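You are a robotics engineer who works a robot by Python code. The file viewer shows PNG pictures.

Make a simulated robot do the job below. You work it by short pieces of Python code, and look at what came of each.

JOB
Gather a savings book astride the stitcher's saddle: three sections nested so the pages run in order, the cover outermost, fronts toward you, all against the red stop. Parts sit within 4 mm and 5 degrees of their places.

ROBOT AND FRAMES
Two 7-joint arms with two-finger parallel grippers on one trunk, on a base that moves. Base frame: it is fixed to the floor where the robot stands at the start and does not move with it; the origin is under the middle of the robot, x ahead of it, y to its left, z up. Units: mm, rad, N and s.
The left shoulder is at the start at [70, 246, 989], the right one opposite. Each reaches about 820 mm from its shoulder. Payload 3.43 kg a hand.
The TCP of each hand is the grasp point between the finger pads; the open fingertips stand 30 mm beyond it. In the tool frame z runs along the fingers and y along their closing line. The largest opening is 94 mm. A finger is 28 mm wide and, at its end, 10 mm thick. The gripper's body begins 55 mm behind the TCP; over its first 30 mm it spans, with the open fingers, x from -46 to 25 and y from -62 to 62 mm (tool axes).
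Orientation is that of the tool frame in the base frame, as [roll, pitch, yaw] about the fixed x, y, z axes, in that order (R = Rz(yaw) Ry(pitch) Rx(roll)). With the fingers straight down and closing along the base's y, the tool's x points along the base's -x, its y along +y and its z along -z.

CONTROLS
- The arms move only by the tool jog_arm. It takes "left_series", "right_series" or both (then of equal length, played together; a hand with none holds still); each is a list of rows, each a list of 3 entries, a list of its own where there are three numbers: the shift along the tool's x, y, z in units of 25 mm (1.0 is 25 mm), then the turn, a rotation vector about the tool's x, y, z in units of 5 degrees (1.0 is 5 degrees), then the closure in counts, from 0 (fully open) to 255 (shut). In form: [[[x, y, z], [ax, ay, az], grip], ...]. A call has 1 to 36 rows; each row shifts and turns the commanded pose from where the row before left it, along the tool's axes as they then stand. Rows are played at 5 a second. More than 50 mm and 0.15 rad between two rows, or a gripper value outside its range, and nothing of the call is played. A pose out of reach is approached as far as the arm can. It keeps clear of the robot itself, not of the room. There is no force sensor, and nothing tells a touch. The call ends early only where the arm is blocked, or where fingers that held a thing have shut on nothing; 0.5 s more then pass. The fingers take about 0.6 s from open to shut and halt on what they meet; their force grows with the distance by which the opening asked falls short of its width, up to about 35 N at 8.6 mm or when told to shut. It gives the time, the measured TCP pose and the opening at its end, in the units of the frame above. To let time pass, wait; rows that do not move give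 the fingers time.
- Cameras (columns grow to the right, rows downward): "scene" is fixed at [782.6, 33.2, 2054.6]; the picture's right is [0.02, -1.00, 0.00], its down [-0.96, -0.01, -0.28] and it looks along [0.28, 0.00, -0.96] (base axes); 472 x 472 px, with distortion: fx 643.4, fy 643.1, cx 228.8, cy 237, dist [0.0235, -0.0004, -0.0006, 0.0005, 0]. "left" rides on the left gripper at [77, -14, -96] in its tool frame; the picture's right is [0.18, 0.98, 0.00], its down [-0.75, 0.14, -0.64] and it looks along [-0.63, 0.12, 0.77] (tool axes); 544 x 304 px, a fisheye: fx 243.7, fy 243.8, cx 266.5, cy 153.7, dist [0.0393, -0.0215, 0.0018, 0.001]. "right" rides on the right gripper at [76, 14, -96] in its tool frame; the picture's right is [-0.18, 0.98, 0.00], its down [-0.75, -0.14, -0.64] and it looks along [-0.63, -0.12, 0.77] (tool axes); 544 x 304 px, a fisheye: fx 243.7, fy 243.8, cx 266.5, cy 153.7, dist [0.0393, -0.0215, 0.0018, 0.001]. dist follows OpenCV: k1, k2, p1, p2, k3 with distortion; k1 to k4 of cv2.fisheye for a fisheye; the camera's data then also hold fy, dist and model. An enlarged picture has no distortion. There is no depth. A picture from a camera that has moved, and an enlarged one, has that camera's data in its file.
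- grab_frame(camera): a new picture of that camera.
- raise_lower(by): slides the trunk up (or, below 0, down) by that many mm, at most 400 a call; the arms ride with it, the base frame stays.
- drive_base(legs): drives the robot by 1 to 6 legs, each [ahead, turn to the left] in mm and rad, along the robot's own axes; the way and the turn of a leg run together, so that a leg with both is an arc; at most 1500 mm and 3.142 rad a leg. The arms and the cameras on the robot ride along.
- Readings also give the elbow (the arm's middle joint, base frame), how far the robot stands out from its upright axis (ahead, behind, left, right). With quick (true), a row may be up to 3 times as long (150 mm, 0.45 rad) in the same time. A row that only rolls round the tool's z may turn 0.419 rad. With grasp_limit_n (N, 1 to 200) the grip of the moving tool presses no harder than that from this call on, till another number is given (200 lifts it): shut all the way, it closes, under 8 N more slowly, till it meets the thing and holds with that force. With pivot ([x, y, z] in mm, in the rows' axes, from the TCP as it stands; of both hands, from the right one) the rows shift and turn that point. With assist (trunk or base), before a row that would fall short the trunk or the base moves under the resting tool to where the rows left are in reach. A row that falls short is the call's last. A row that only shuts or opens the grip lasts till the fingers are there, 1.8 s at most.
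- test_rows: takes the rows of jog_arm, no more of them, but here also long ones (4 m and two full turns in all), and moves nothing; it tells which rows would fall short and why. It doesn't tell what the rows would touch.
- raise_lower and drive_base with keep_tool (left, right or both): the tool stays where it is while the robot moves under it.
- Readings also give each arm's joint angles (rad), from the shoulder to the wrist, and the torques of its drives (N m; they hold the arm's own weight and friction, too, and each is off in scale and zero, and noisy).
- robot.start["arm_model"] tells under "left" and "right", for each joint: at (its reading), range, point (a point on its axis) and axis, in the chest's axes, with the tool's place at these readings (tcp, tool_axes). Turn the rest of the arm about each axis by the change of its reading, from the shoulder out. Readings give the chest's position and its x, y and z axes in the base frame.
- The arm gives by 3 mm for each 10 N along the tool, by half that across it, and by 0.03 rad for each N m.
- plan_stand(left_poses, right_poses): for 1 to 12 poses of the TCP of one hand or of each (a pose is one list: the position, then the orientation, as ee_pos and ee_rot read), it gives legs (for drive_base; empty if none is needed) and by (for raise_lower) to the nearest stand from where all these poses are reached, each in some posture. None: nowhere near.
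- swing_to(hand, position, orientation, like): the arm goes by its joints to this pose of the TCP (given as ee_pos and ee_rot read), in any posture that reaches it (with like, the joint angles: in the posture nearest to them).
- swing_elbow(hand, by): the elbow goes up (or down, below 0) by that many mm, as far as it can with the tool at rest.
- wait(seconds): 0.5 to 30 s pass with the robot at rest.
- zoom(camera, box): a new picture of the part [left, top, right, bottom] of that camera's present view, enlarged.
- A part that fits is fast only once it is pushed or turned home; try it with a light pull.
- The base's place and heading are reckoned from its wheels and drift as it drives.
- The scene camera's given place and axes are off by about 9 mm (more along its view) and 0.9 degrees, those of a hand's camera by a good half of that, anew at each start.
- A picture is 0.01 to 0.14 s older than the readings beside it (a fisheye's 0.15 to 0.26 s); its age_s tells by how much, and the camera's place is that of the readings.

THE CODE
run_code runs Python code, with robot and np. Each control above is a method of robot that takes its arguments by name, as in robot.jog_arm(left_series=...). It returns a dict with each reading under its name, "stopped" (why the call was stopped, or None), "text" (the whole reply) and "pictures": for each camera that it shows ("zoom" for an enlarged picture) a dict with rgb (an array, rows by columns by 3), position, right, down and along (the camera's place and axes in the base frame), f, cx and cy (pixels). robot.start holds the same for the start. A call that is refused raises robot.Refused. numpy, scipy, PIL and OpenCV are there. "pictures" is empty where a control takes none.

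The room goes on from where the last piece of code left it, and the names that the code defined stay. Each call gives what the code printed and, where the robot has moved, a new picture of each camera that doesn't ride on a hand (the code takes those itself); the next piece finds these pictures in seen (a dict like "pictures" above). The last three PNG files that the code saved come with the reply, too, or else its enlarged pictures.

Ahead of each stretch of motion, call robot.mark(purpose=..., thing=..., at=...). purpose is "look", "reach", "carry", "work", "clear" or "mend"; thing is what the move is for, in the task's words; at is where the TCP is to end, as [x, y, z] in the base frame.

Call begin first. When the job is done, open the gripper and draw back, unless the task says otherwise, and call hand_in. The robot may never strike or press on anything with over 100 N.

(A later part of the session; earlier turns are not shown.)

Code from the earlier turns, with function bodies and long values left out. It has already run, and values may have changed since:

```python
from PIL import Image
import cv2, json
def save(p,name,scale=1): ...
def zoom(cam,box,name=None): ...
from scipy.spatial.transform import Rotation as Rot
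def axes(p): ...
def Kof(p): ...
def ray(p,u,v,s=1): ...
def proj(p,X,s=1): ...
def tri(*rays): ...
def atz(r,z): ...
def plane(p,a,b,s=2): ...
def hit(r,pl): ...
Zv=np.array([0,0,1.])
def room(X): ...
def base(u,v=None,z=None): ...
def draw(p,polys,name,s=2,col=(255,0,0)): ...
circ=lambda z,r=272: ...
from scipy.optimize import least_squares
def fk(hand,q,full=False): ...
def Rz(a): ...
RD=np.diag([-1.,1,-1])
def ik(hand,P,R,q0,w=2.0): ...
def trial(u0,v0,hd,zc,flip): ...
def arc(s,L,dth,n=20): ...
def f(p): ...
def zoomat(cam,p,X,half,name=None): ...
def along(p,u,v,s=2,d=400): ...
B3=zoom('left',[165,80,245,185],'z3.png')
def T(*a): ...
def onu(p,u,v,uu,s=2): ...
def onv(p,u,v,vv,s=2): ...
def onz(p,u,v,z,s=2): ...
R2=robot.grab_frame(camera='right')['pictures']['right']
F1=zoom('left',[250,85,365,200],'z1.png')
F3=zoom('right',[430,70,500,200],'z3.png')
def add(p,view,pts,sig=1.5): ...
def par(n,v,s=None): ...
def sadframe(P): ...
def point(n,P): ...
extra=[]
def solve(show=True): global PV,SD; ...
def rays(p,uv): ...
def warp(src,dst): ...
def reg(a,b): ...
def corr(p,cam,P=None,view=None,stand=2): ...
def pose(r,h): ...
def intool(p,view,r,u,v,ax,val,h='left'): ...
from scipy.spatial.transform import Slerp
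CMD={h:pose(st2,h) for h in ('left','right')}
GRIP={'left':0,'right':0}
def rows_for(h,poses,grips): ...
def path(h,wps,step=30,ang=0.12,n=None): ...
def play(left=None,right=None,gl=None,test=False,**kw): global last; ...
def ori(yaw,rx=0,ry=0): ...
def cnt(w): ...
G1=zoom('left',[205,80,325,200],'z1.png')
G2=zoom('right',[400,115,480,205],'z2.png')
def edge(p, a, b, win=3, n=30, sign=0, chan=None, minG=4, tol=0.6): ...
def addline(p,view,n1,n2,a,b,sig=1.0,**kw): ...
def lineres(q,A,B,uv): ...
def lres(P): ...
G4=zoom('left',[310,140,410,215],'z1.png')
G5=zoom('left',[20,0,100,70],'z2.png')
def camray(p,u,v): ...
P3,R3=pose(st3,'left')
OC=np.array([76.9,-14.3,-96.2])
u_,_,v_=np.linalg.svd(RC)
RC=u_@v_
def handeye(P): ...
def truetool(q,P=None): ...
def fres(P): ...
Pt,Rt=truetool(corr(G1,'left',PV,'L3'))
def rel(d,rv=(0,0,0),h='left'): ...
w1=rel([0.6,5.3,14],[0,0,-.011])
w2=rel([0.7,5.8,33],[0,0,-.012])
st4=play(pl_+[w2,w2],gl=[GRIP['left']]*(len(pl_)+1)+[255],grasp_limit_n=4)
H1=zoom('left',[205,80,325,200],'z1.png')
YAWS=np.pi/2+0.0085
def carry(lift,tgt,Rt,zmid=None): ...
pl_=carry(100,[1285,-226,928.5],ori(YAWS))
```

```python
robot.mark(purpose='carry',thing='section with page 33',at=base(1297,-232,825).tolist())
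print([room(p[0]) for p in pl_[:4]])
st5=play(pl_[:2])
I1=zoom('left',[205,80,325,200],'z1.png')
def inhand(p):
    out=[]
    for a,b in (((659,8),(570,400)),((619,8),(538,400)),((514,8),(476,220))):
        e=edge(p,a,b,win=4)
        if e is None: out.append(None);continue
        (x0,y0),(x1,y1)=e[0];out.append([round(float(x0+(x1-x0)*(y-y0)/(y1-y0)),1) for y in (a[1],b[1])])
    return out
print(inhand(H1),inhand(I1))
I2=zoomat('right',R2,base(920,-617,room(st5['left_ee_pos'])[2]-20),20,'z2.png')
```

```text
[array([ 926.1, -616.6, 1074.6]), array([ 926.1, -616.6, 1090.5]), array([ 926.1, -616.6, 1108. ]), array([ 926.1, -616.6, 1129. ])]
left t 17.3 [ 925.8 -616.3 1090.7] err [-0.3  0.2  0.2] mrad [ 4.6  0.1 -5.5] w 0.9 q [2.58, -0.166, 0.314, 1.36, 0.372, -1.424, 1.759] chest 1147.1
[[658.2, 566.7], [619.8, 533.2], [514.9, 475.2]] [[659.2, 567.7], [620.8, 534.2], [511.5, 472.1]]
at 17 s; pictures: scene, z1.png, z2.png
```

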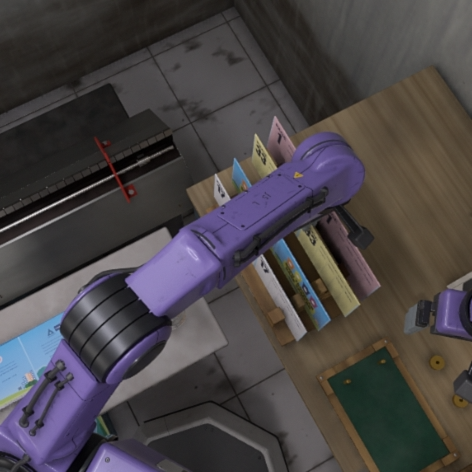

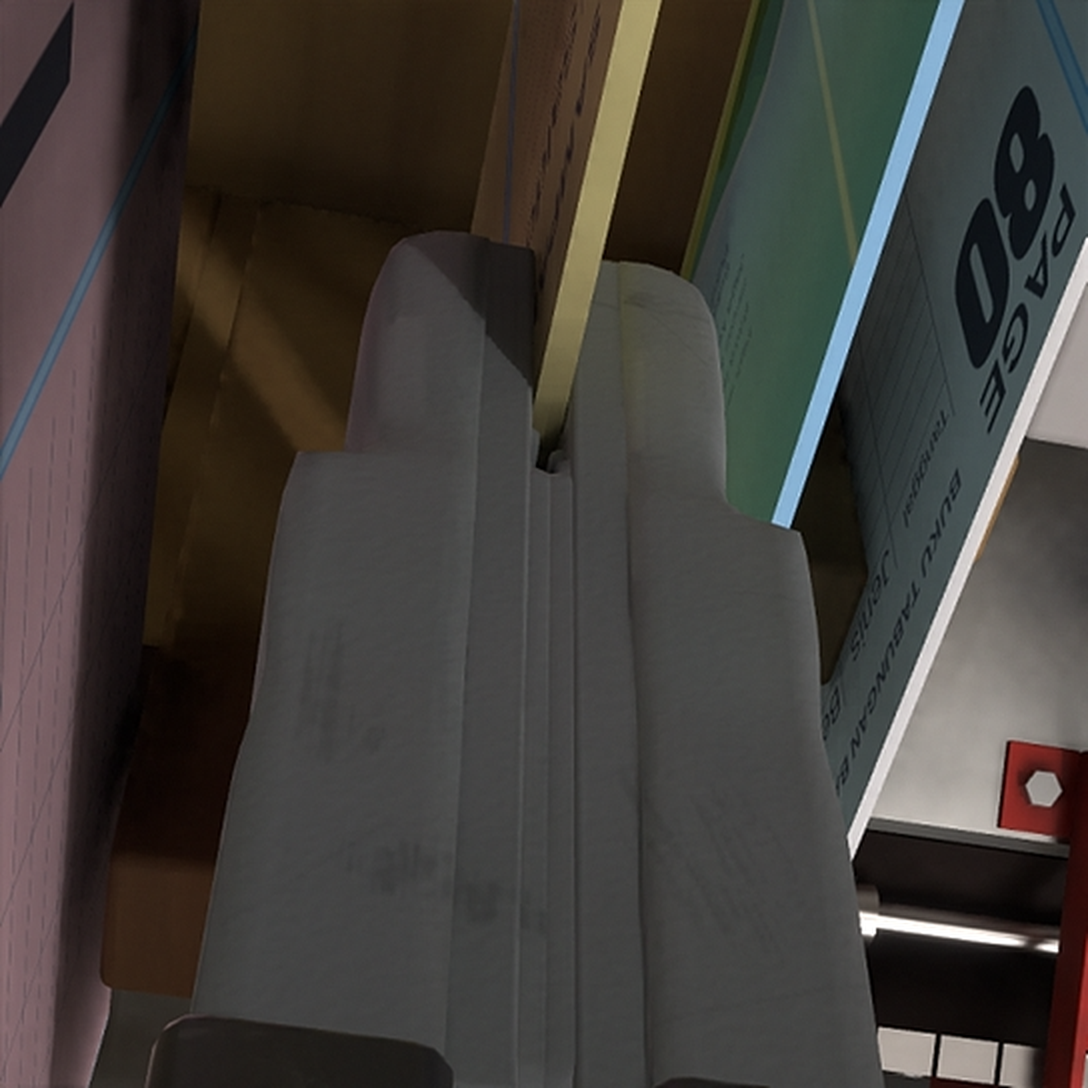

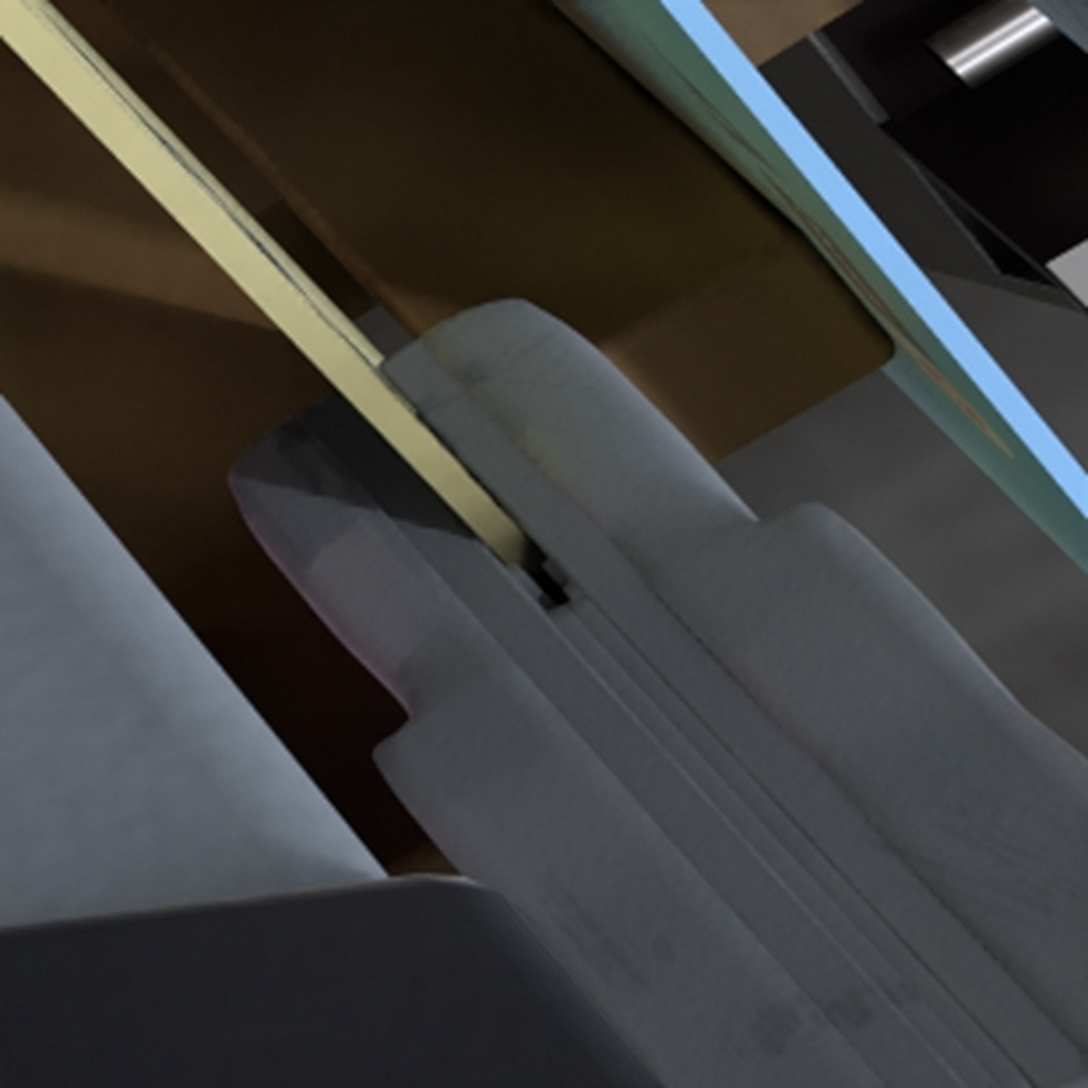

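```python
st6=play(pl_[2:])
J0=robot.grab_frame(camera='left')['pictures']['left']
J1=zoom('left',[205,80,325,200]);print(inhand(J1))
J2=zoom('left',[170,0,380,210],'z1.png')
J3=zoom('right',[455,45,535,140],'z2.png')
J4=zoom('scene',[0,90,150,240],'z3.png')
print([(p['f'],p['cx'],p['cy']) for p in (J2,J3,J4)])
```

```text
left t 24.0 [1285.8 -226.5  927.6] err [ 0.8 -0.5 -0.9] mrad [ 6.  -1.5 -1.4] w 0.9 q [2.477, 0.534, -0.581, 1.491, 0.255, -0.963, 2.037] chest 1147.0
[[661.8, 567.6], [621.4, 534.3], [511.4, 472.0]]
[(514.8, 246.3, 408.4), (262.2, -18.3, 562.0), (2026.9, 719.3, 462.3)]
at 24 s; pictures: scene, z1.png, z2.png, z3.png
```

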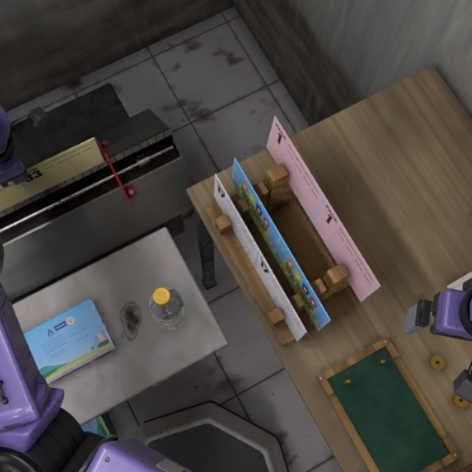

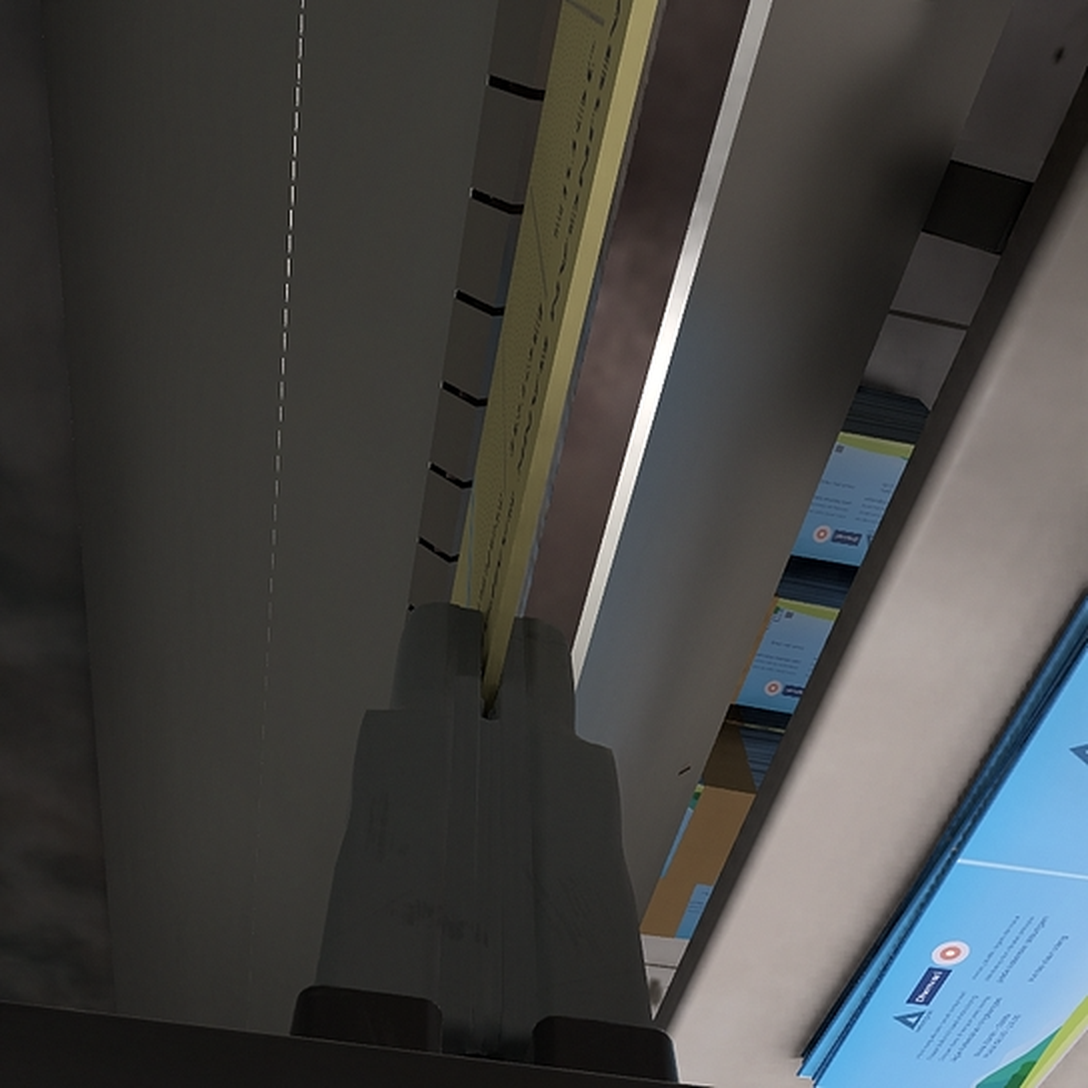

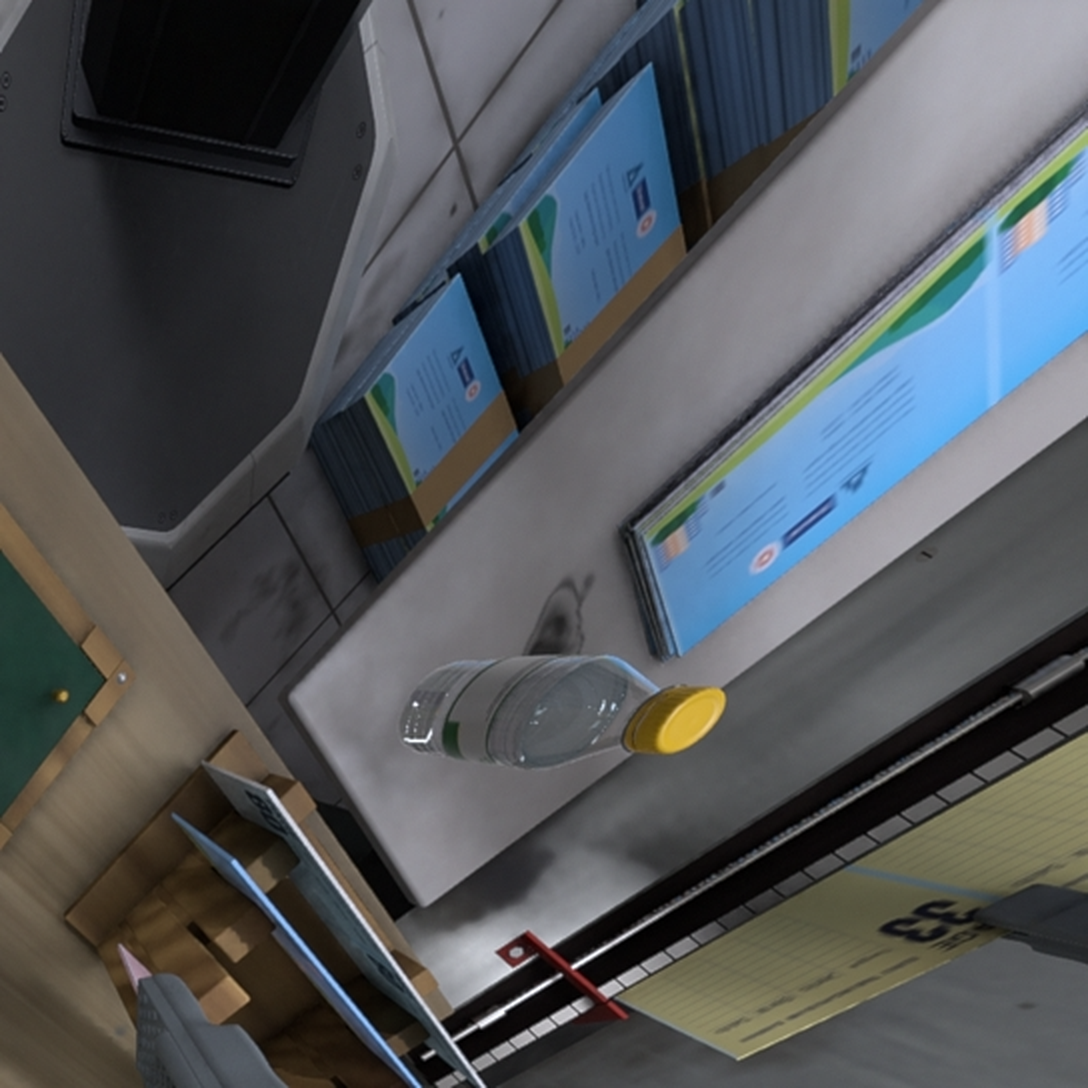

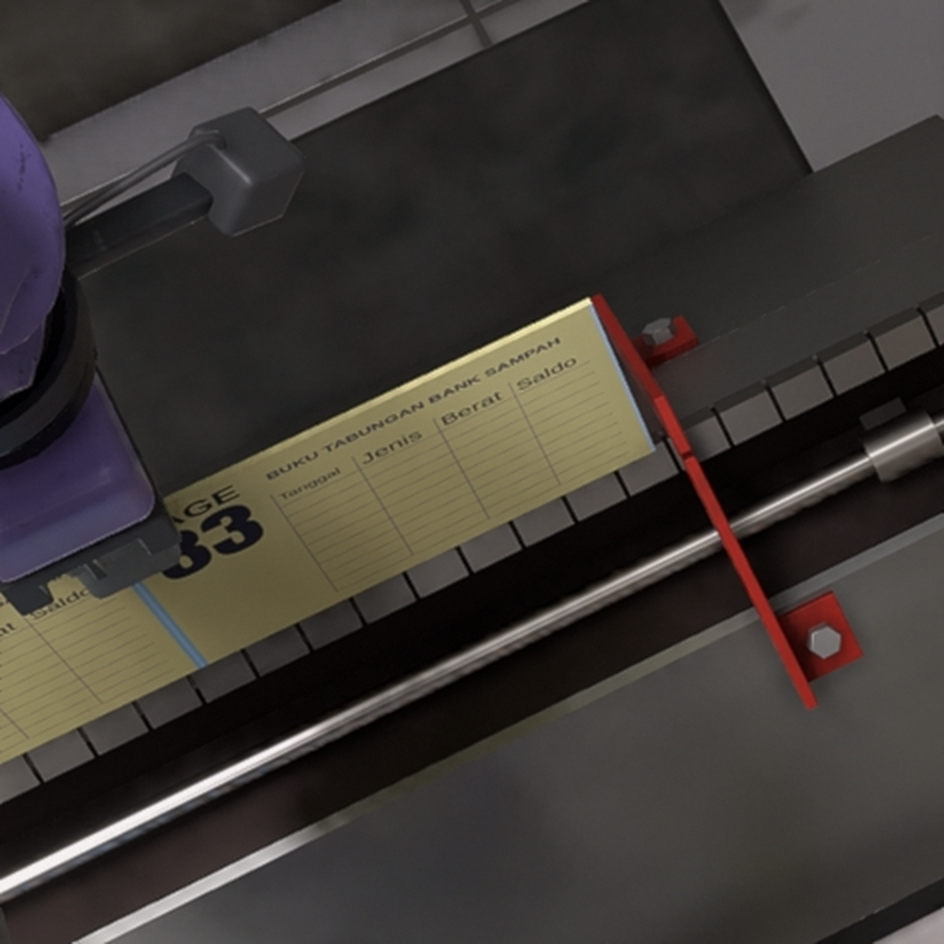

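```python
def saveg(p,name,g=0.6,s=2):
    im=(255*(p['rgb']/255.)**g).astype(np.uint8); Image.fromarray(im).resize((im.shape[1]*s,im.shape[0]*s),Image.LANCZOS).save(name)
BR=[452,58,516,140];BL=[220,0,330,110];BS=[0,90,150,240];BS2=[60,125,140,205]
K1=zoom('left',BL);saveg(K1,'z1.png')
K2=zoom('right',BR);saveg(K2,'z2.png',.8)
K3=zoom('scene',BS2,'z3.png')
print([(p['f'],p['cx'],p['cy'],p['position']) for p in (K1,K2,K3)],F3['position'],K2['along'].tolist(),F3['along'].tolist())
```

```text
[(979.5, 230.5, 721.2, array([1280.9,  374.2, 1023.4])), (689.4, -642.5, 522.8, array([ 851.9, -231.4, 1297.1])), (3797.2, 995.2, 660.3, array([ 782.5,   33.2, 2054.6]))] [ 850.9 -232.  1296.3] [0.6007, -0.2265, -0.7666] [0.6024, -0.225, -0.7658]
at 24 s; pictures: z1.png, z2.png, z3.png
```

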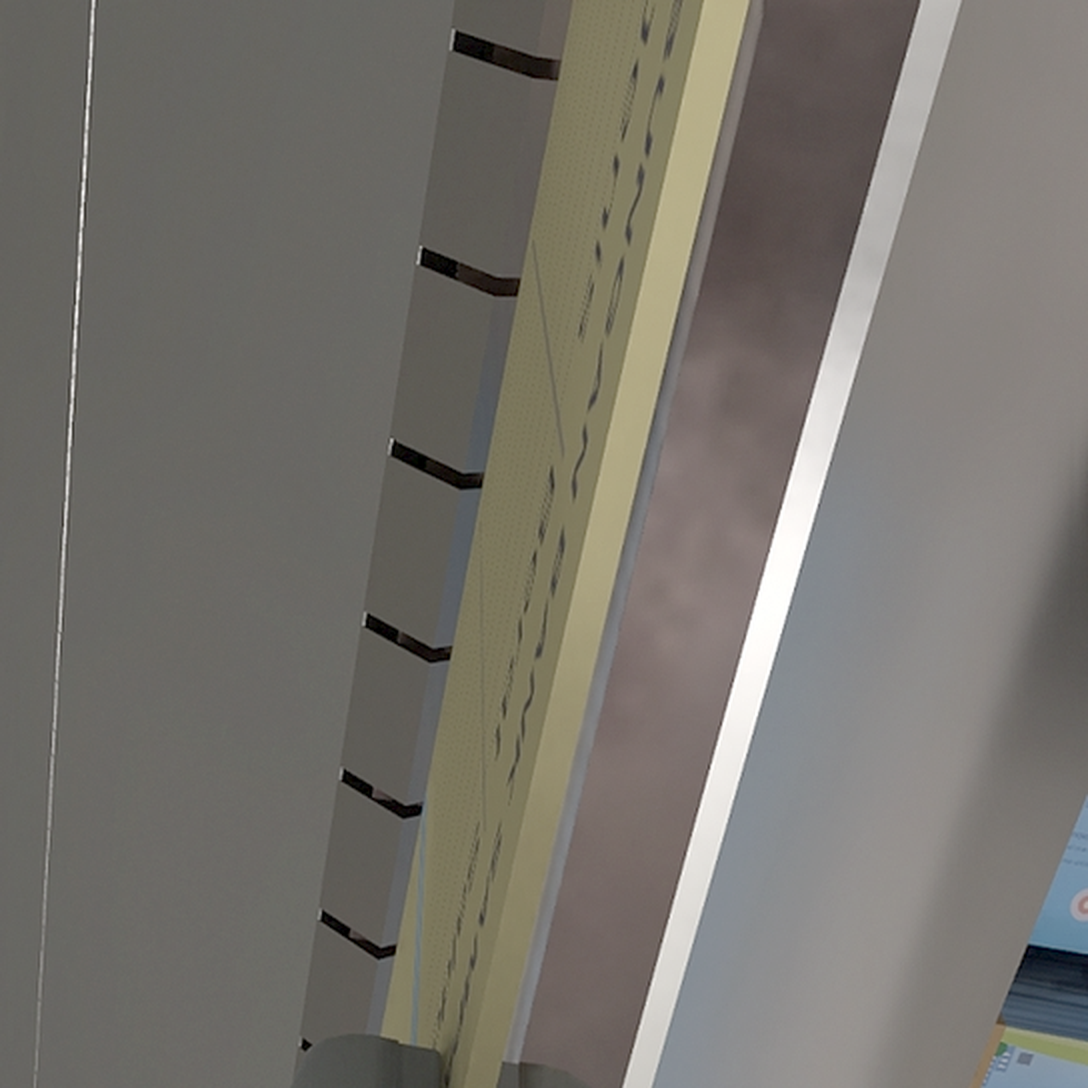

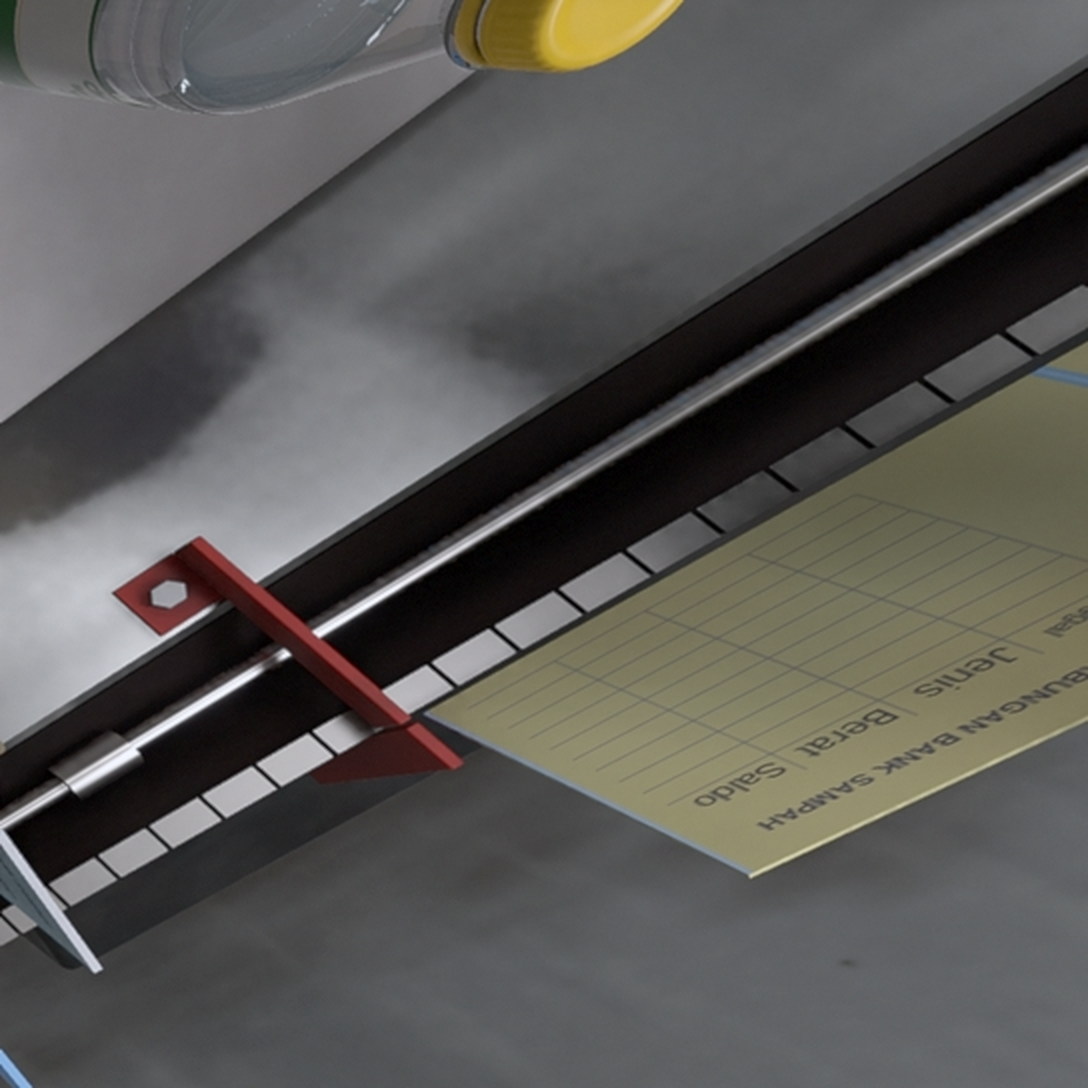

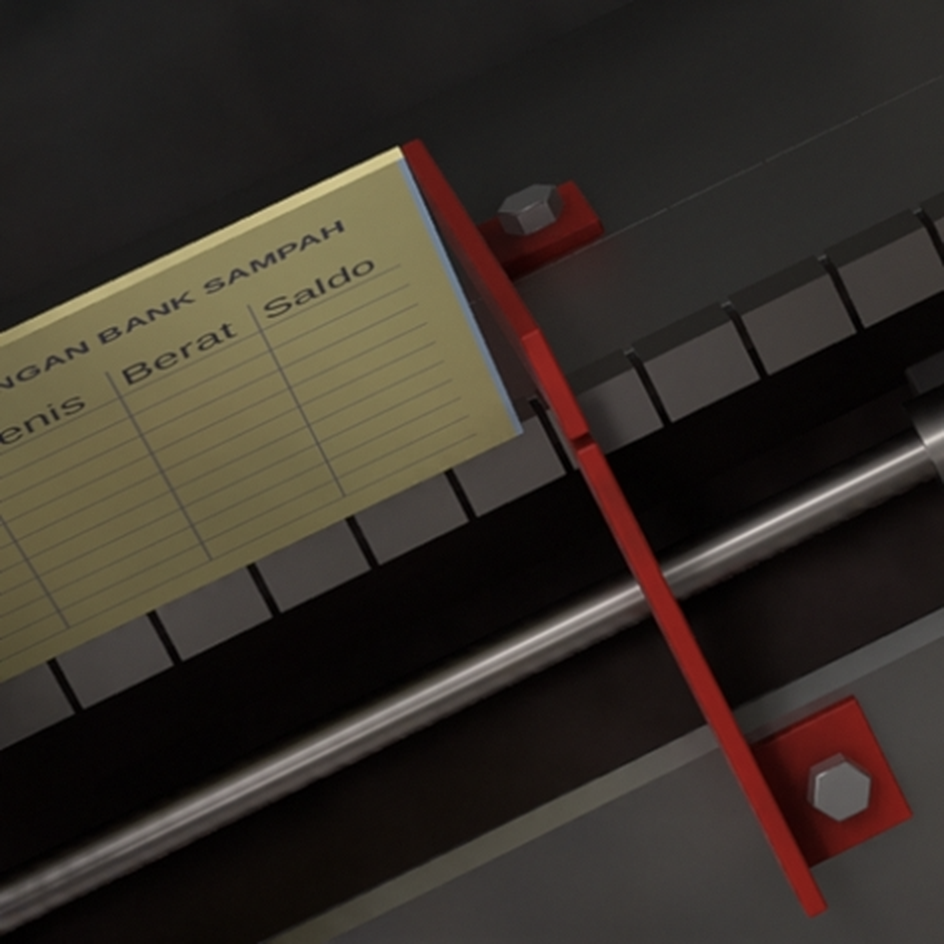

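```python
o_,SR=sadframe(PV);SO=o_+SR[:,1]*((point('sb',PV)-o_)@SR[:,1]+2.0)   # saddle frame: x back, y away from stop, z up; origin ridge at stop face
def sad(X): return (np.array(X,float)-SO)@SR
def S2B(*x): return SO+SR@np.array(x if len(x)==3 else x[0],float)
LL,HH=PV['LH'];LAP=3.0
print({n:sad(point(n,PV)) for n in ('sb','sf','sm','se','apr','tab1','tab2','bolt','c.0.ra','c.8.ra')})
def cam0(p,cam): return corr(p,cam,PV,{'right':'R2'}.get(cam))
def tweak(q,e):
    q=dict(q);R=axes(q);q['position']=q['position']+R@e[:3];R=R@Rot.from_rotvec(e[3:6]).as_matrix();q.update(right=R[:,0],down=R[:,1],along=R[:,2]);return q
def detect(q,A,B,side=None,win=2.5,chan=None,minG=1.5,n=40):
    t=np.linspace(0,1,200)[:,None];A=np.array(A,float);B=np.array(B,float);X=(A+(B-A)*t)@SR.T+SO;uv=proj(q,X,2);W=2*q['rgb'].shape[0]
    ok=np.nonzero((uv>14).all(1)&(uv<W-14).all(1))[0]
    if len(ok)<5:return None
    a,b=uv[ok[0]],uv[ok[-1]];sg=0
    if side is not None:
        d=b-a;sg=np.sign((proj(q,X[ok[0]]+SR@np.array(side,float),2)[0]-a)@[-d[1],d[0]])
    e=edge(q,a,b,win=win,sign=sg,chan=chan,minG=minG,n=n)
    return None if e is None or e[1]<8 else np.array(e[0])
XS={'apex':[0,0],'cl':[-8.6,-8.5],'cb':[8.5,-8.5],'al':[-45.3,-52],'au':[-48.9,-48.6],'seam':[49,-49]}
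def sline(n,y0,y1,X=None): x,z=(X or XS)[n];return np.array([x,y0,z]),np.array([x,y1,z])
def secpt(s,leaf,y,dn,out):
    # s: hinge centre x,y,z, yaw, pitch, front tilt, back tilt (foot forward positive)
    a=s[5] if leaf=='f' else s[6];o=out*(1 if leaf=='f' else -1)
    v=np.array([-dn*np.sin(a)-o*np.cos(a),y,-dn*np.cos(a)+o*np.sin(a)])
    return s[:3]+Rot.from_euler('xz',[s[4],s[3]]).as_matrix()@v
def show(q,s,name,g=.7):
    polys=[[S2B(x) for x in sline(n,-150,340)] for n in XS]
    if s is not None:
        for lf,h in (('f',HH),('b',HH-LAP)): polys.append([S2B(secpt(s,lf,y,d,1)) for y,d in ((-LL/2,0),(LL/2,0),(LL/2,h),(-LL/2,h),(-LL/2,0))])
    q=dict(q);q['rgb']=(255*(q['rgb']/255.)**g).astype(np.uint8);draw(q,polys,name)
QL,QR,QS=cam0(K1,'left'),cam0(K2,'right'),cam0(J4,'scene')
E=lambda p,a,b,**k:np.array(edge(p,a,b,minG=1,n=40,**k)[0])
YC=[.5,.5,-1]
LO=[(0,'cb',E(K1,(452,20),(305,1020))),(0,'apex',E(K1,(543,20),(370,1020))),(0,'al',E(K1,(913,20),(629,1070))),(0,'au',E(K1,(955,20),(658,1070))),
(1,'cl',E(K2,(50,885),(1075,291))),(1,'apex',E(K2,(72,907),(1075,333),win=2)),(1,'al',E(K2,(20,739),(1075,80))),
(2,'cl',E(J4,(15,796),(930,355))),(2,'apex',E(J4,(700,424),(930,310),win=2)),(2,'al',E(J4,(90,932),(930,521)))]
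SOb=[(0,('b',HH-LAP,1),E(K1,(567,20),(387,1020))),(0,('f',0,1),E(K1,(746,20),(507,1020),chan=YC)),(0,('b',0,1),E(K1,(698,20),(470,1020))),
(1,('f',HH,1),E(K2,(445,703),(1020,379),chan=YC)),(1,('b',0,1),E(K2,(765,872),(1075,725),chan=YC)),(2,('f',HH,1),E(J4,(15,756),(640,456),chan=YC)),(2,('b',0,1),E(J4,(190,485),(580,302),chan=YC))]
qs=[QL,QR,QS]
g0=sad(hit(ray(QL,497,288,2),(Zv,SO[2])));y0=sad(point('c.0.ra',PV))[1];pt_,ln_=PV['link'][:2];k0=(g0[1]-y0+(pt_-ln_)/2)/pt_;print('gap index',k0,g0);k0=round(k0)
PO=[(0,np.array([0,y0+(k0+i)*pt_-(pt_-ln_)/2,0]),uv) for i,uv in ((-1,(534,68)),(0,(497,288)),(1,(463,482)),(2,(433,655)),(3,(406,811)),(4,(382,952)))]
PO+=[(1,sad(point(n,PV)),uv) for n,uv in (('tab1',(112,593)),('tab2',(160,635)),('bolt',(167,594)),('sb',(457,766)),('c.9.rl',(433,663)),('c.16.rl',(1005,330)))]
PO+=[(2,sad(point(n,PV)),uv) for n,uv in (('tab1',(863,653)),('tab2',(833,590)),('bolt',(825,641)),('sb',(659,397)))]
SP=[(1,('f',-LL/2,HH,1),(424,715)),(1,('b',-LL/2,0,1),(751,879)),(2,('f',-LL/2,HH,1),(656,448)),(2,('b',-LL/2,0,1),(589,297))]
names=['cl','cb','al','au']
def res(x):
    Q=[tweak(q,x[6*i:6*i+6]) for i,q in enumerate(qs)];s=np.r_[x[18:24],x[23]];X=dict(XS);X.update({n:x[24+2*i:26+2*i] for i,n in enumerate(names)})
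    o=[x[:6]/([4]*3+[.01]*3),x[6:12]/([1.5]*3+[.004]*3),x[12:18]/([1]*3+[.002]*3),(x[24:]-np.ravel([XS[n] for n in names]))/.5]
    for i,n,uv in LO: A,B=sline(n,0,300,X);o.append(lineres(Q[i],S2B(A),S2B(B),uv)/.6)
    for i,(lf,d,ou),uv in SOb:o.append(lineres(Q[i],S2B(secpt(s,lf,-100,d,ou)),S2B(secpt(s,lf,100,d,ou)),uv)/.6)
    for i,P,uv in PO:o.append((proj(Q[i],S2B(P),2)[0]-uv)/1.5)
    for i,a,uv in SP:o.append((proj(Q[i],S2B(secpt(s,*a)),2)[0]-uv)/1.5)
    return np.concatenate(o)
sol=least_squares(res,np.r_[np.zeros(18),-10,170,123,0,0,0,np.ravel([XS[n] for n in names])],x_scale='jac',loss='soft_l1',f_scale=2);x=sol.x
sd=np.sqrt(np.diag(np.linalg.inv(sol.jac.T@sol.jac)))
print(sol.fun);print(x[:18].round(4).tolist());print('sec',x[18:24].round(4).tolist(),sd[18:24].round(4).tolist());print(x[24:])
s6=np.r_[x[18:24],x[23]];Q6=[tweak(q,x[6*i:6*i+6]) for i,q in enumerate(qs)];x6=x.copy()
print('feet',secpt(s6,'f',-LL/2,HH,0),secpt(s6,'f',LL/2,HH,0))
Pt,Rt=truetool(Q6[0]);print('true tool',sad(Pt),'read',sad(pose(st6,'left')[0]),'hinge in tool',Rt.T@(S2B(s6[:3])-Pt),1000*Rot.from_matrix(SR.T@Rt@(Rz(np.pi/2)@RD).T).as_rotvec())
```

```text
{'sb': array([-0.4, -2. , 30.9]), 'sf': array([-86.1,  -2. , -56.1]), 'sm': array([-15.8,  -1.9,  13.6]), 'se': array([ 85.6,  -2.2, -54.1]), 'apr': array([ -45.2, -148.3,  -51.8]), 'tab1': array([-71.6, -26.2, -70.6]), 'tab2': array([-53.4, -26. , -52.6]), 'bolt': array([-67.1, -16.3, -56.9]), 'c.0.ra': array([   0. , -150.3,    0. ]), 'c.8.ra': array([0. , 2.5, 0. ])}
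gap index 14.079518283388174 [ -5.1 117.8  -0. ]
[ -1.1  -1.    0.2  -0.3  -0.2   0.3   5.3  -1.1   1.   -0.1  -0.9   0.5  -0.    0.   -0.2  -0.   -0.1   0.2  -0.1  -0.7   0.2  -0.   -0.2   0.7
  -1.    0.2  -0.3   0.4   0.4   1.1  -0.   -0.1   0.1  -0.3  -0.7   0.    0.2  -1.3   0.1   0.3   0.5  -0.2   0.3   0.1   0.2  -0.3   0.2   0.5
  -1.5  -1.5   1.5   1.2  -1.1   0.5   0.2  -0.1  -1.1  -1.9   0.2   0.3   0.1  -0.2  -0.7  -0.7  -0.7  -0.3  -0.9   0.2  -1.    0.3  -1.4   0.4
  -0.8  -1.5   0.4  -0.5   0.6  -1.1   1.9  -0.9   0.8  -1.3 -49.   28.6   0.5   0.4  -0.1   1.2   1.1   0.7   0.4   0.6  -1.   -1.2  -0.3  -0.6
  -0.1   0.6  -0.3  -0.3]
[-4.4441, -3.9035, 0.6456, -0.0029, -0.0021, 0.0026, 8.025, -1.7213, 1.4877, -0.0006, -0.0036, 0.002, -0.0199, 0.0377, -0.2033, -0.0001, -0.0002, 0.0004]
sec [-2.707, 166.8114, 120.1193, -0.0055, 0.0029, -0.0008] [0.2048, 0.2952, 0.2658, 0.0007, 0.0017, 0.0016]
[ -8.7  -8.8   8.6  -8.5 -45.4 -51.6 -49.4 -48.5]
feet [-3.5  6.1  6.3] [ -1.7 328.2   7.2]
true tool [ -2.6 160.3 133.5] read [ -6.5 161.4 136.3] hinge in tool [-6.4  0.2 13.5] [ 7.5 -0.4 -8.8]
at 24 s; pictures: none, as the robot has not moved
```

```python
PO[11]=(1,sad(point('c.17.rl',PV)),(1005,330))
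print(LO[2],LO[3]);LO[3]=(0,'au',E(K1,(957,20),(658,1070),win=5));print(LO[3])
sol=least_squares(res,np.r_[np.zeros(18),-10,170,123,0,0,0,np.ravel([XS[n] for n in names])],x_scale='jac',loss='soft_l1',f_scale=2);x=sol.x
sd=np.sqrt(np.diag(np.linalg.inv(sol.jac.T@sol.jac)))
print(sol.fun);print(x[:18].round(4).tolist());print('sec',x[18:24].round(4).tolist(),sd[18:24].round(4).tolist());print(x[24:])
s6=np.r_[x[18:24],x[23]];Q6=[tweak(q,x[6*i:6*i+6]) for i,q in enumerate(qs)];x6=x.copy()
print('feet',secpt(s6,'f',-LL/2,HH,0),secpt(s6,'f',LL/2,HH,0))
Pt,Rt=truetool(Q6[0]);print('true tool',sad(Pt),'read',sad(pose(st6,'left')[0]),'cmd',sad(CMD['left'][0]),'hinge in tool',Rt.T@(S2B(s6[:3])-Pt),1000*Rot.from_matrix(SR.T@Rt@(Rz(np.pi/2)@RD).T).as_rotvec())
show(Q6[0],s6,'z1.png')
```

```text
(0, 'al', array([[ 914.9,   20.5],
       [ 627. , 1069.5]])) (0, 'au', array([[ 955.3,   20.1],
       [ 656.1, 1069.5]]))
(0, 'au', array([[ 955.5,   19.6],
       [ 656.1, 1069.5]]))
[-1.1 -1.   0.2 -0.3 -0.3  0.2  1.  -0.9  1.6 -0.1  0.7  0.5 -0.2 -0.2 -0.6 -0.2 -0.1  0.2 -0.1 -0.6  0.2 -0.  -0.2  0.2 -0.9  0.2 -0.3  0.5  0.2
  1.1 -0.1 -0.1  0.1 -0.3 -0.9  0.2  0.3 -0.6 -0.3 -0.3  0.4 -0.2  0.4  0.2  0.7  0.3  0.5  0.6 -1.3 -1.6  1.4  1.  -2.4  0.   0.5  1.  -1.4 -2.6
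  0.1 -0.2  0.  -0.3 -0.8 -0.7 -0.7 -0.3 -0.9  0.2 -1.   0.3 -1.4  0.4 -0.8 -0.6  0.2  0.3  0.5 -0.2  0.4 -0.4 -0.8 -0.4  0.5 -0.2  0.6  0.3  0.1
  1.2  1.2  0.6  0.7  0.6 -1.3 -0.5 -0.5 -0.6 -0.4  0.4 -0.9 -0.3]
[-4.2177, -3.958, 0.6834, -0.0031, -0.0029, 0.0021, 1.4671, -1.3649, 2.4421, -0.0004, 0.0027, 0.0022, -0.1732, -0.1874, -0.6458, -0.0003, -0.0001, 0.0003]
sec [-2.7666, 167.1572, 120.3733, -0.0056, 0.0016, -0.0013] [0.2141, 0.2879, 0.2478, 0.0007, 0.0017, 0.0017]
[ -8.7  -8.8   8.6  -8.5 -45.4 -51.9 -49.4 -48.5]
feet [-3.5  6.3  6.7] [ -1.7 328.4   7.3]
true tool [ -2.7 160.3 133.5] read [ -6.5 161.4 136.3] cmd [ -7.3 161.9 137.2] hinge in tool [-6.7  0.1 13.2] [ 7.8 -1.3 -8.9]
at 24 s; pictures: z1.png
```

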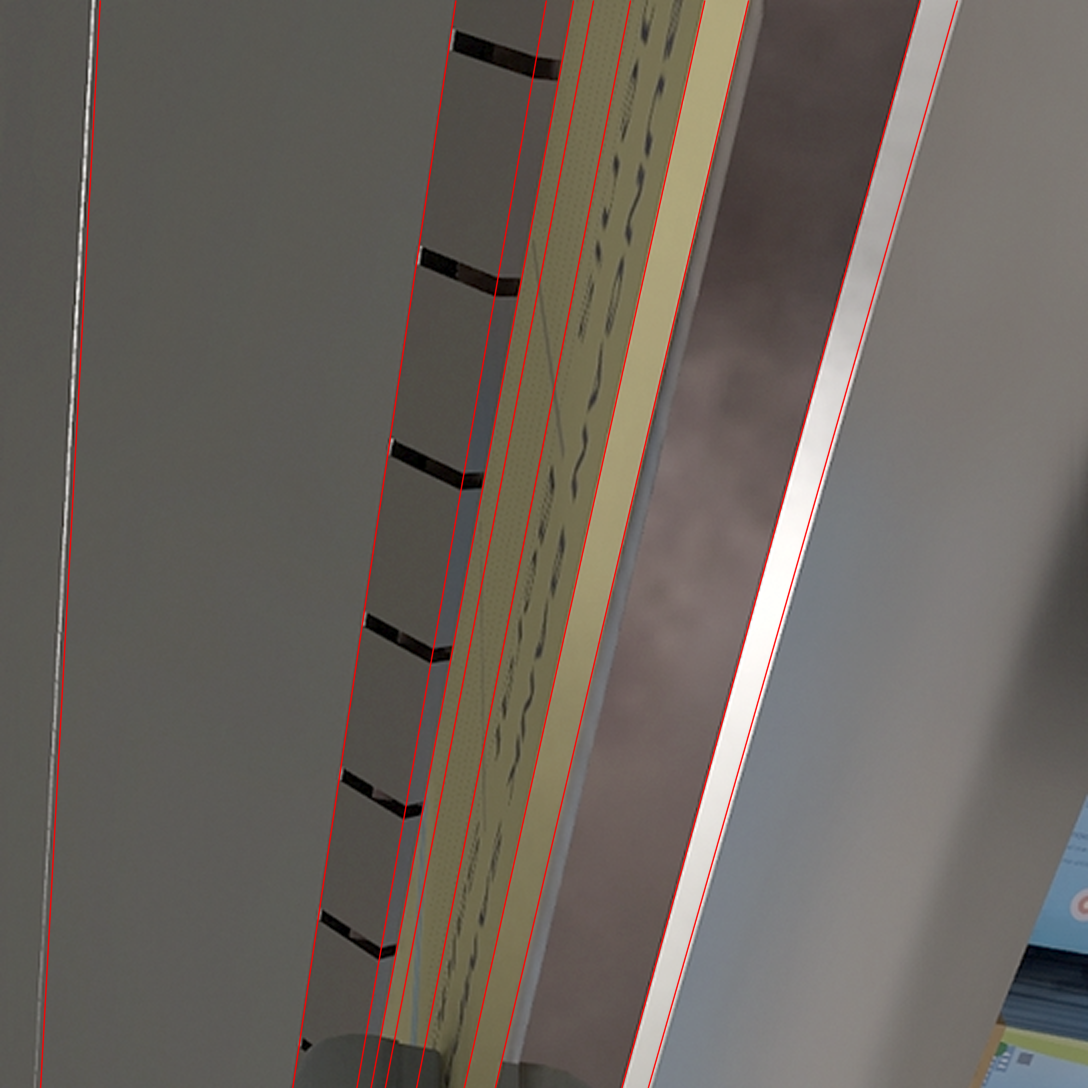

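```python
XS.update({n:x6[24+2*i:26+2*i].tolist() for i,n in enumerate(names)});XS['seam']=[49.3,-49.3]
gray=lambda x:cv2.cvtColor(x,cv2.COLOR_RGB2GRAY).astype(np.float32)
redn=lambda x:np.clip(x[...,0].astype(np.float32)-np.maximum(x[...,1],x[...,2])*1.5,0,255).astype(np.float32)
def likeref(p,qref):
    q=dict(p);k=qref['f']/qref['_f0'] if '_f0' in qref else 1
    q.update({n:qref[n] for n in ('position','right','down','along')});q.update(f=p['f']*k,cx=p['cx']-.3,cy=p['cy']-.3);return q
Q6[1]['_f0']=K2['f'];Q6[2]['_f0']=J4['f']
def rightcam(p):
    m=np.zeros((544,544),np.uint8);m[258:335,45:140]=1
    c,M=cv2.findTransformECC(redn(K2['rgb']),redn(p['rgb']),np.eye(2,3,dtype=np.float32),cv2.MOTION_TRANSLATION,(3,100,1e-6),m,5)
    q=likeref(p,Q6[1]);X=point('bolt',PV);t=proj(q,X)[0]+M[:,2]
    e=least_squares(lambda e:np.r_[(proj(tweak(q,e),X)[0]-t)/.05,e/([.3]*3+[.001]*3)],np.zeros(6),x_scale='jac').x
    q=tweak(q,e);q['_f0']=p['f'];return q,M[:,2]
def grab():
    return zoom('left',BL),zoom('right',BR),zoom('scene',BS)
def leftcam(p,use=('al','au','cb','apex')):
    q0=tweak(cam0(p,'left'),x6[:6]);q=q0
    for ns,win in ((('al','au'),9),(use,3)):
        ob=[]
        for n in ns:
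            uv=detect(q,*sline(n,60,225),side={'al':[-1,0,0],'au':[1,0,0]}.get(n),win=win,minG=.8)
            if uv is not None: ob.append((n,uv))
        e=least_squares(lambda e:np.concatenate([e/([.6]*3+[.003]*3)]+[lineres(tweak(q0,e),*[S2B(X) for X in sline(n,0,300)],uv)/.6 for n,uv in ob]),np.zeros(6),x_scale='jac',loss='soft_l1',f_scale=2)
        q=tweak(q0,e.x)
    return q,[n for n,_ in ob],e.fun
def fitsec(Q,s0,chan=YC,wins=(8,2.5),closed=False,prior=[2,2,2,.01,.01,.08,.08],skip=(),quiet=False):
    s=np.array(s0,float)
    for win in wins:
        ob=[]
        spec=[('Lbf',0,('b',-110,HH-LAP,1),('b',50,HH-LAP,1),('b',0,HH/2,1)),('Lft',0,('f',-70,0,1),('f',-22,0,1),('b',-70,0,1)),('Lff',0,('f',-110,HH,1),('f',50,HH,1),('f',0,HH/2,1)),
              ('Rff',1,('f',-150,HH,1),('f',-8,HH,1),('f',-150,HH/2,1)),('Rt',1,('f',-155,0,1),('f',-30,0,1),('f',-155,30,1)),
              ('Sff',2,('f',-155,HH,1),('f',50,HH,1),('f',-155,HH/2,1)),('St',2,('b',-155,0,1),('b',-40,0,1),('f',-155,30,1)),('Se',2,('f',-LL/2,10,1),('f',-LL/2,HH-5,1),('f',0,10,1))]
        for n,i,a,b,c in spec:
            if n in skip or (n=='Lft' and s[5]>.08) or (n=='Lff' and s[5]<.16):continue
            if n=='Rt' and s[5]<.45: a=('b',)+a[1:];b=('b',)+b[1:]
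            A,B,C=[secpt(s,*k) for k in (a,b,c)];d=(B-A)/np.linalg.norm(B-A);sd_=C-A-d*((C-A)@d)
            uv=detect(Q[i],A,B,side=sd_/np.linalg.norm(sd_),win=win*(1.5 if i==0 else 1),chan=[0,0,1] if n=='Se' else chan,minG=2)
            if uv is not None: ob.append((n,i,a,b,uv))
        def f(x): return np.concatenate([(x-s0)/prior,[(x[5]-x[6])/1e-4*closed]]+[lineres(Q[i],S2B(secpt(x,*a)),S2B(secpt(x,*b)),uv)/.7 for n,i,a,b,uv in ob])
        r_=least_squares(f,s,x_scale='jac',loss='soft_l1',f_scale=2);s=r_.x
    if not quiet:
        print({o[0]:r_.fun[8+2*j:10+2*j].round(1).tolist() for j,o in enumerate(ob)})
        print('hinge',s[:3],'yaw,pitch mrad',1000*s[3:5],'tilts deg',np.degrees(s[5:]))
        print('front foot',secpt(s,'f',-LL/2,HH,0),secpt(s,'f',LL/2,HH,0),'back foot',secpt(s,'b',-LL/2,HH-LAP,0),secpt(s,'b',LL/2,HH-LAP,0))
    return s
def shifted(d,yaw=0,pitch=0,roll=0,about=None,frm=None):
    P,R=frm or CMD['left'];Qr=SR@Rot.from_euler('xyz',[pitch,roll,yaw]).as_matrix()@SR.T;c=P+R@[-4,0,30]
    return c+SR@np.array(d,float)+Qr@(P-c),Qr@R
s=fitsec([leftcam(K1)[0],rightcam(K2)[0],likeref(J4,Q6[2])],s6,closed=True)
w1=shifted([-2,-2,-4],yaw=.004);w2=shifted([-1.7,-3,-8.4],yaw=.0055,pitch=-.001)
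robot.mark(purpose='carry',thing='section with page 33',at=S2B(0,160,35).tolist())
st7=play([w1,w2])
def look(s0,**kw):
    global PICS,QQ
    PICS=grab();ql,used,fun=leftcam(PICS[0],kw.pop('use',('al','au','cb','apex')));qr,sh=rightcam(PICS[1]);QQ=[ql,qr,likeref(PICS[2],Q6[2])]
    print(used,fun,'right shift',sh,'tool',sad(truetool(ql)[0]));return fitsec(QQ,s0,**kw)
s7=look(s+[-1.7,-3,-8.4,.005,0,0,0],closed=True)
saveg(PICS[0],'z1.png',s=1)
```

```text
{'Lbf': [0.7, 0.4], 'Lft': [-0.0, -0.4], 'Rff': [-1.7, -0.2], 'Rt': [0.8, 1.2], 'Sff': [-2.1, -1.4], 'St': [0.3, 0.5], 'Se': [-0.3, 0.3]}
hinge [ -2.9 167.  120.4] yaw,pitch mrad [-5.6  2.1] tilts deg [-0.1 -0.1]
front foot [-3.5  6.2  6.7] [ -1.7 328.4   7.4] back foot [-3.5  6.2  9.7] [ -1.7 328.4  10.4]
left t 24.9 [1284.1 -231.   919.7] err [ 0.8 -2.  -0.4] mrad [ 4.  -1.5  1.1] w 0.9 q [2.457, 0.532, -0.571, 1.494, 0.258, -0.942, 2.04] chest 1147.0
['al', 'au', 'cb', 'apex'] [ 2.  -0.1  0.5  0.2  0.8 -0.4 -0.2 -0.   0.  -0.3 -0.6  0.2  0.8  0.2] right shift [0.3 0.2] tool [ -5.4 156.7 125.5]
{'Lbf': [0.1, 0.3], 'Lft': [-0.2, -0.1], 'Rff': [-0.4, -1.1], 'Rt': [-0.1, 0.1], 'Sff': [-0.3, -0.1], 'St': [1.3, 1.2], 'Se': [-0.5, 0.5]}
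hinge [ -5.4 163.8 112.9] yaw,pitch mrad [2.9 1.5] tilts deg [-0. -0.]
front foot [-5.   2.9 -0.7] [ -5.9 325.   -0.2] back foot [-5.   2.9  2.3] [ -5.9 325.    2.8]
at 25 s; pictures: scene, z1.png
```

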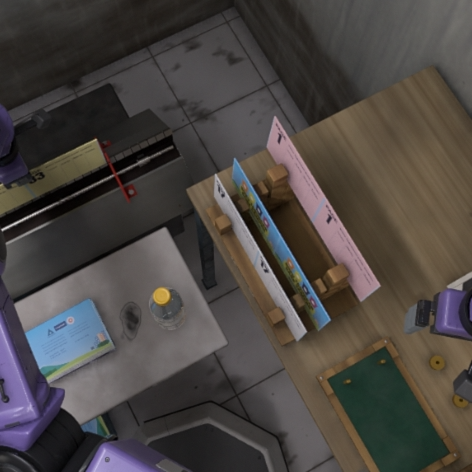

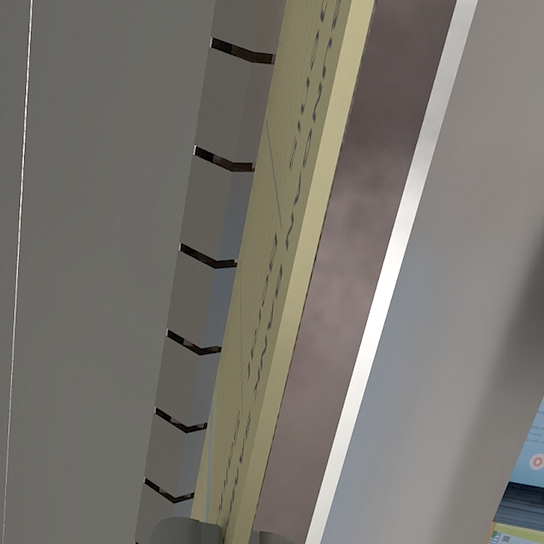

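```python
AA=16.5
def tipmid(hx,hz,phi,bo=0,a=None):
    a=a or AA;ex=hx-a*np.sin(phi)-np.cos(phi);ez=hz-a*np.cos(phi)+np.sin(phi)
    return np.array([(ex+hx+(hz-ez)*np.tan(bo)+1/np.cos(bo))/2,0,ez])
def lean(phi,foot=(-1.6,-1.6),a=None):
    phi=np.radians(phi);return tipmid(foot[0]+HH*np.sin(phi),foot[1]+HH*np.cos(phi),phi,a=a)
REF=CMD['left'];M0=tipmid(s7[0],s7[2],0)
tg=[tipmid(-3.5,HH-1.6,0)]+[lean(p) for p in (0.5,2.5,4.5,6)]
robot.mark(purpose='work',thing='open the section with page 33 on the saddle ridge',at=shifted(tg[-1]-M0)[0].tolist())
st8=play([shifted(t-M0,yaw=-.001,frm=REF) for t in tg])
s8=look(np.array([10.3,163.8,111.3,.002,.001,.1,0]),use=('al','au'))
saveg(PICS[0],'z1.png')
M2=zoomat('right',R2,S2B(5,5,30),11);saveg(M2,'z2.png',.8)
```

```text
left t 26.7 [1298.1 -229.4  918.4] err [-0.1 -0.6 -0.1] mrad [-1.   1.6 -0.9] w 3.0 q [2.421, 0.565, -0.553, 1.415, 0.272, -0.986, 2.04] chest 1147.0
[] [0. 0. 0. 0. 0. 0.] right shift [-0.3  0.3] tool [ 11.1 156.4 123.8]
{'Lbf': [-0.4, 0.6], 'Rff': [1.3, 1.0], 'Rt': [-0.7, -0.8], 'Sff': [-0.1, -1.1], 'St': [0.9, -0.1], 'Se': [-0.4, 0.5]}
hinge [ 10.4 163.8 111.6] yaw,pitch mrad [-1.5 -2.1] tilts deg [5.7 0.5]
front foot [-1.1  2.5 -0.9] [ -0.6 324.6  -1.6] back foot [9.2 2.5 1.6] [  9.7 324.6   0.9]
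at 27 s; pictures: scene, z1.png, z2.png
```

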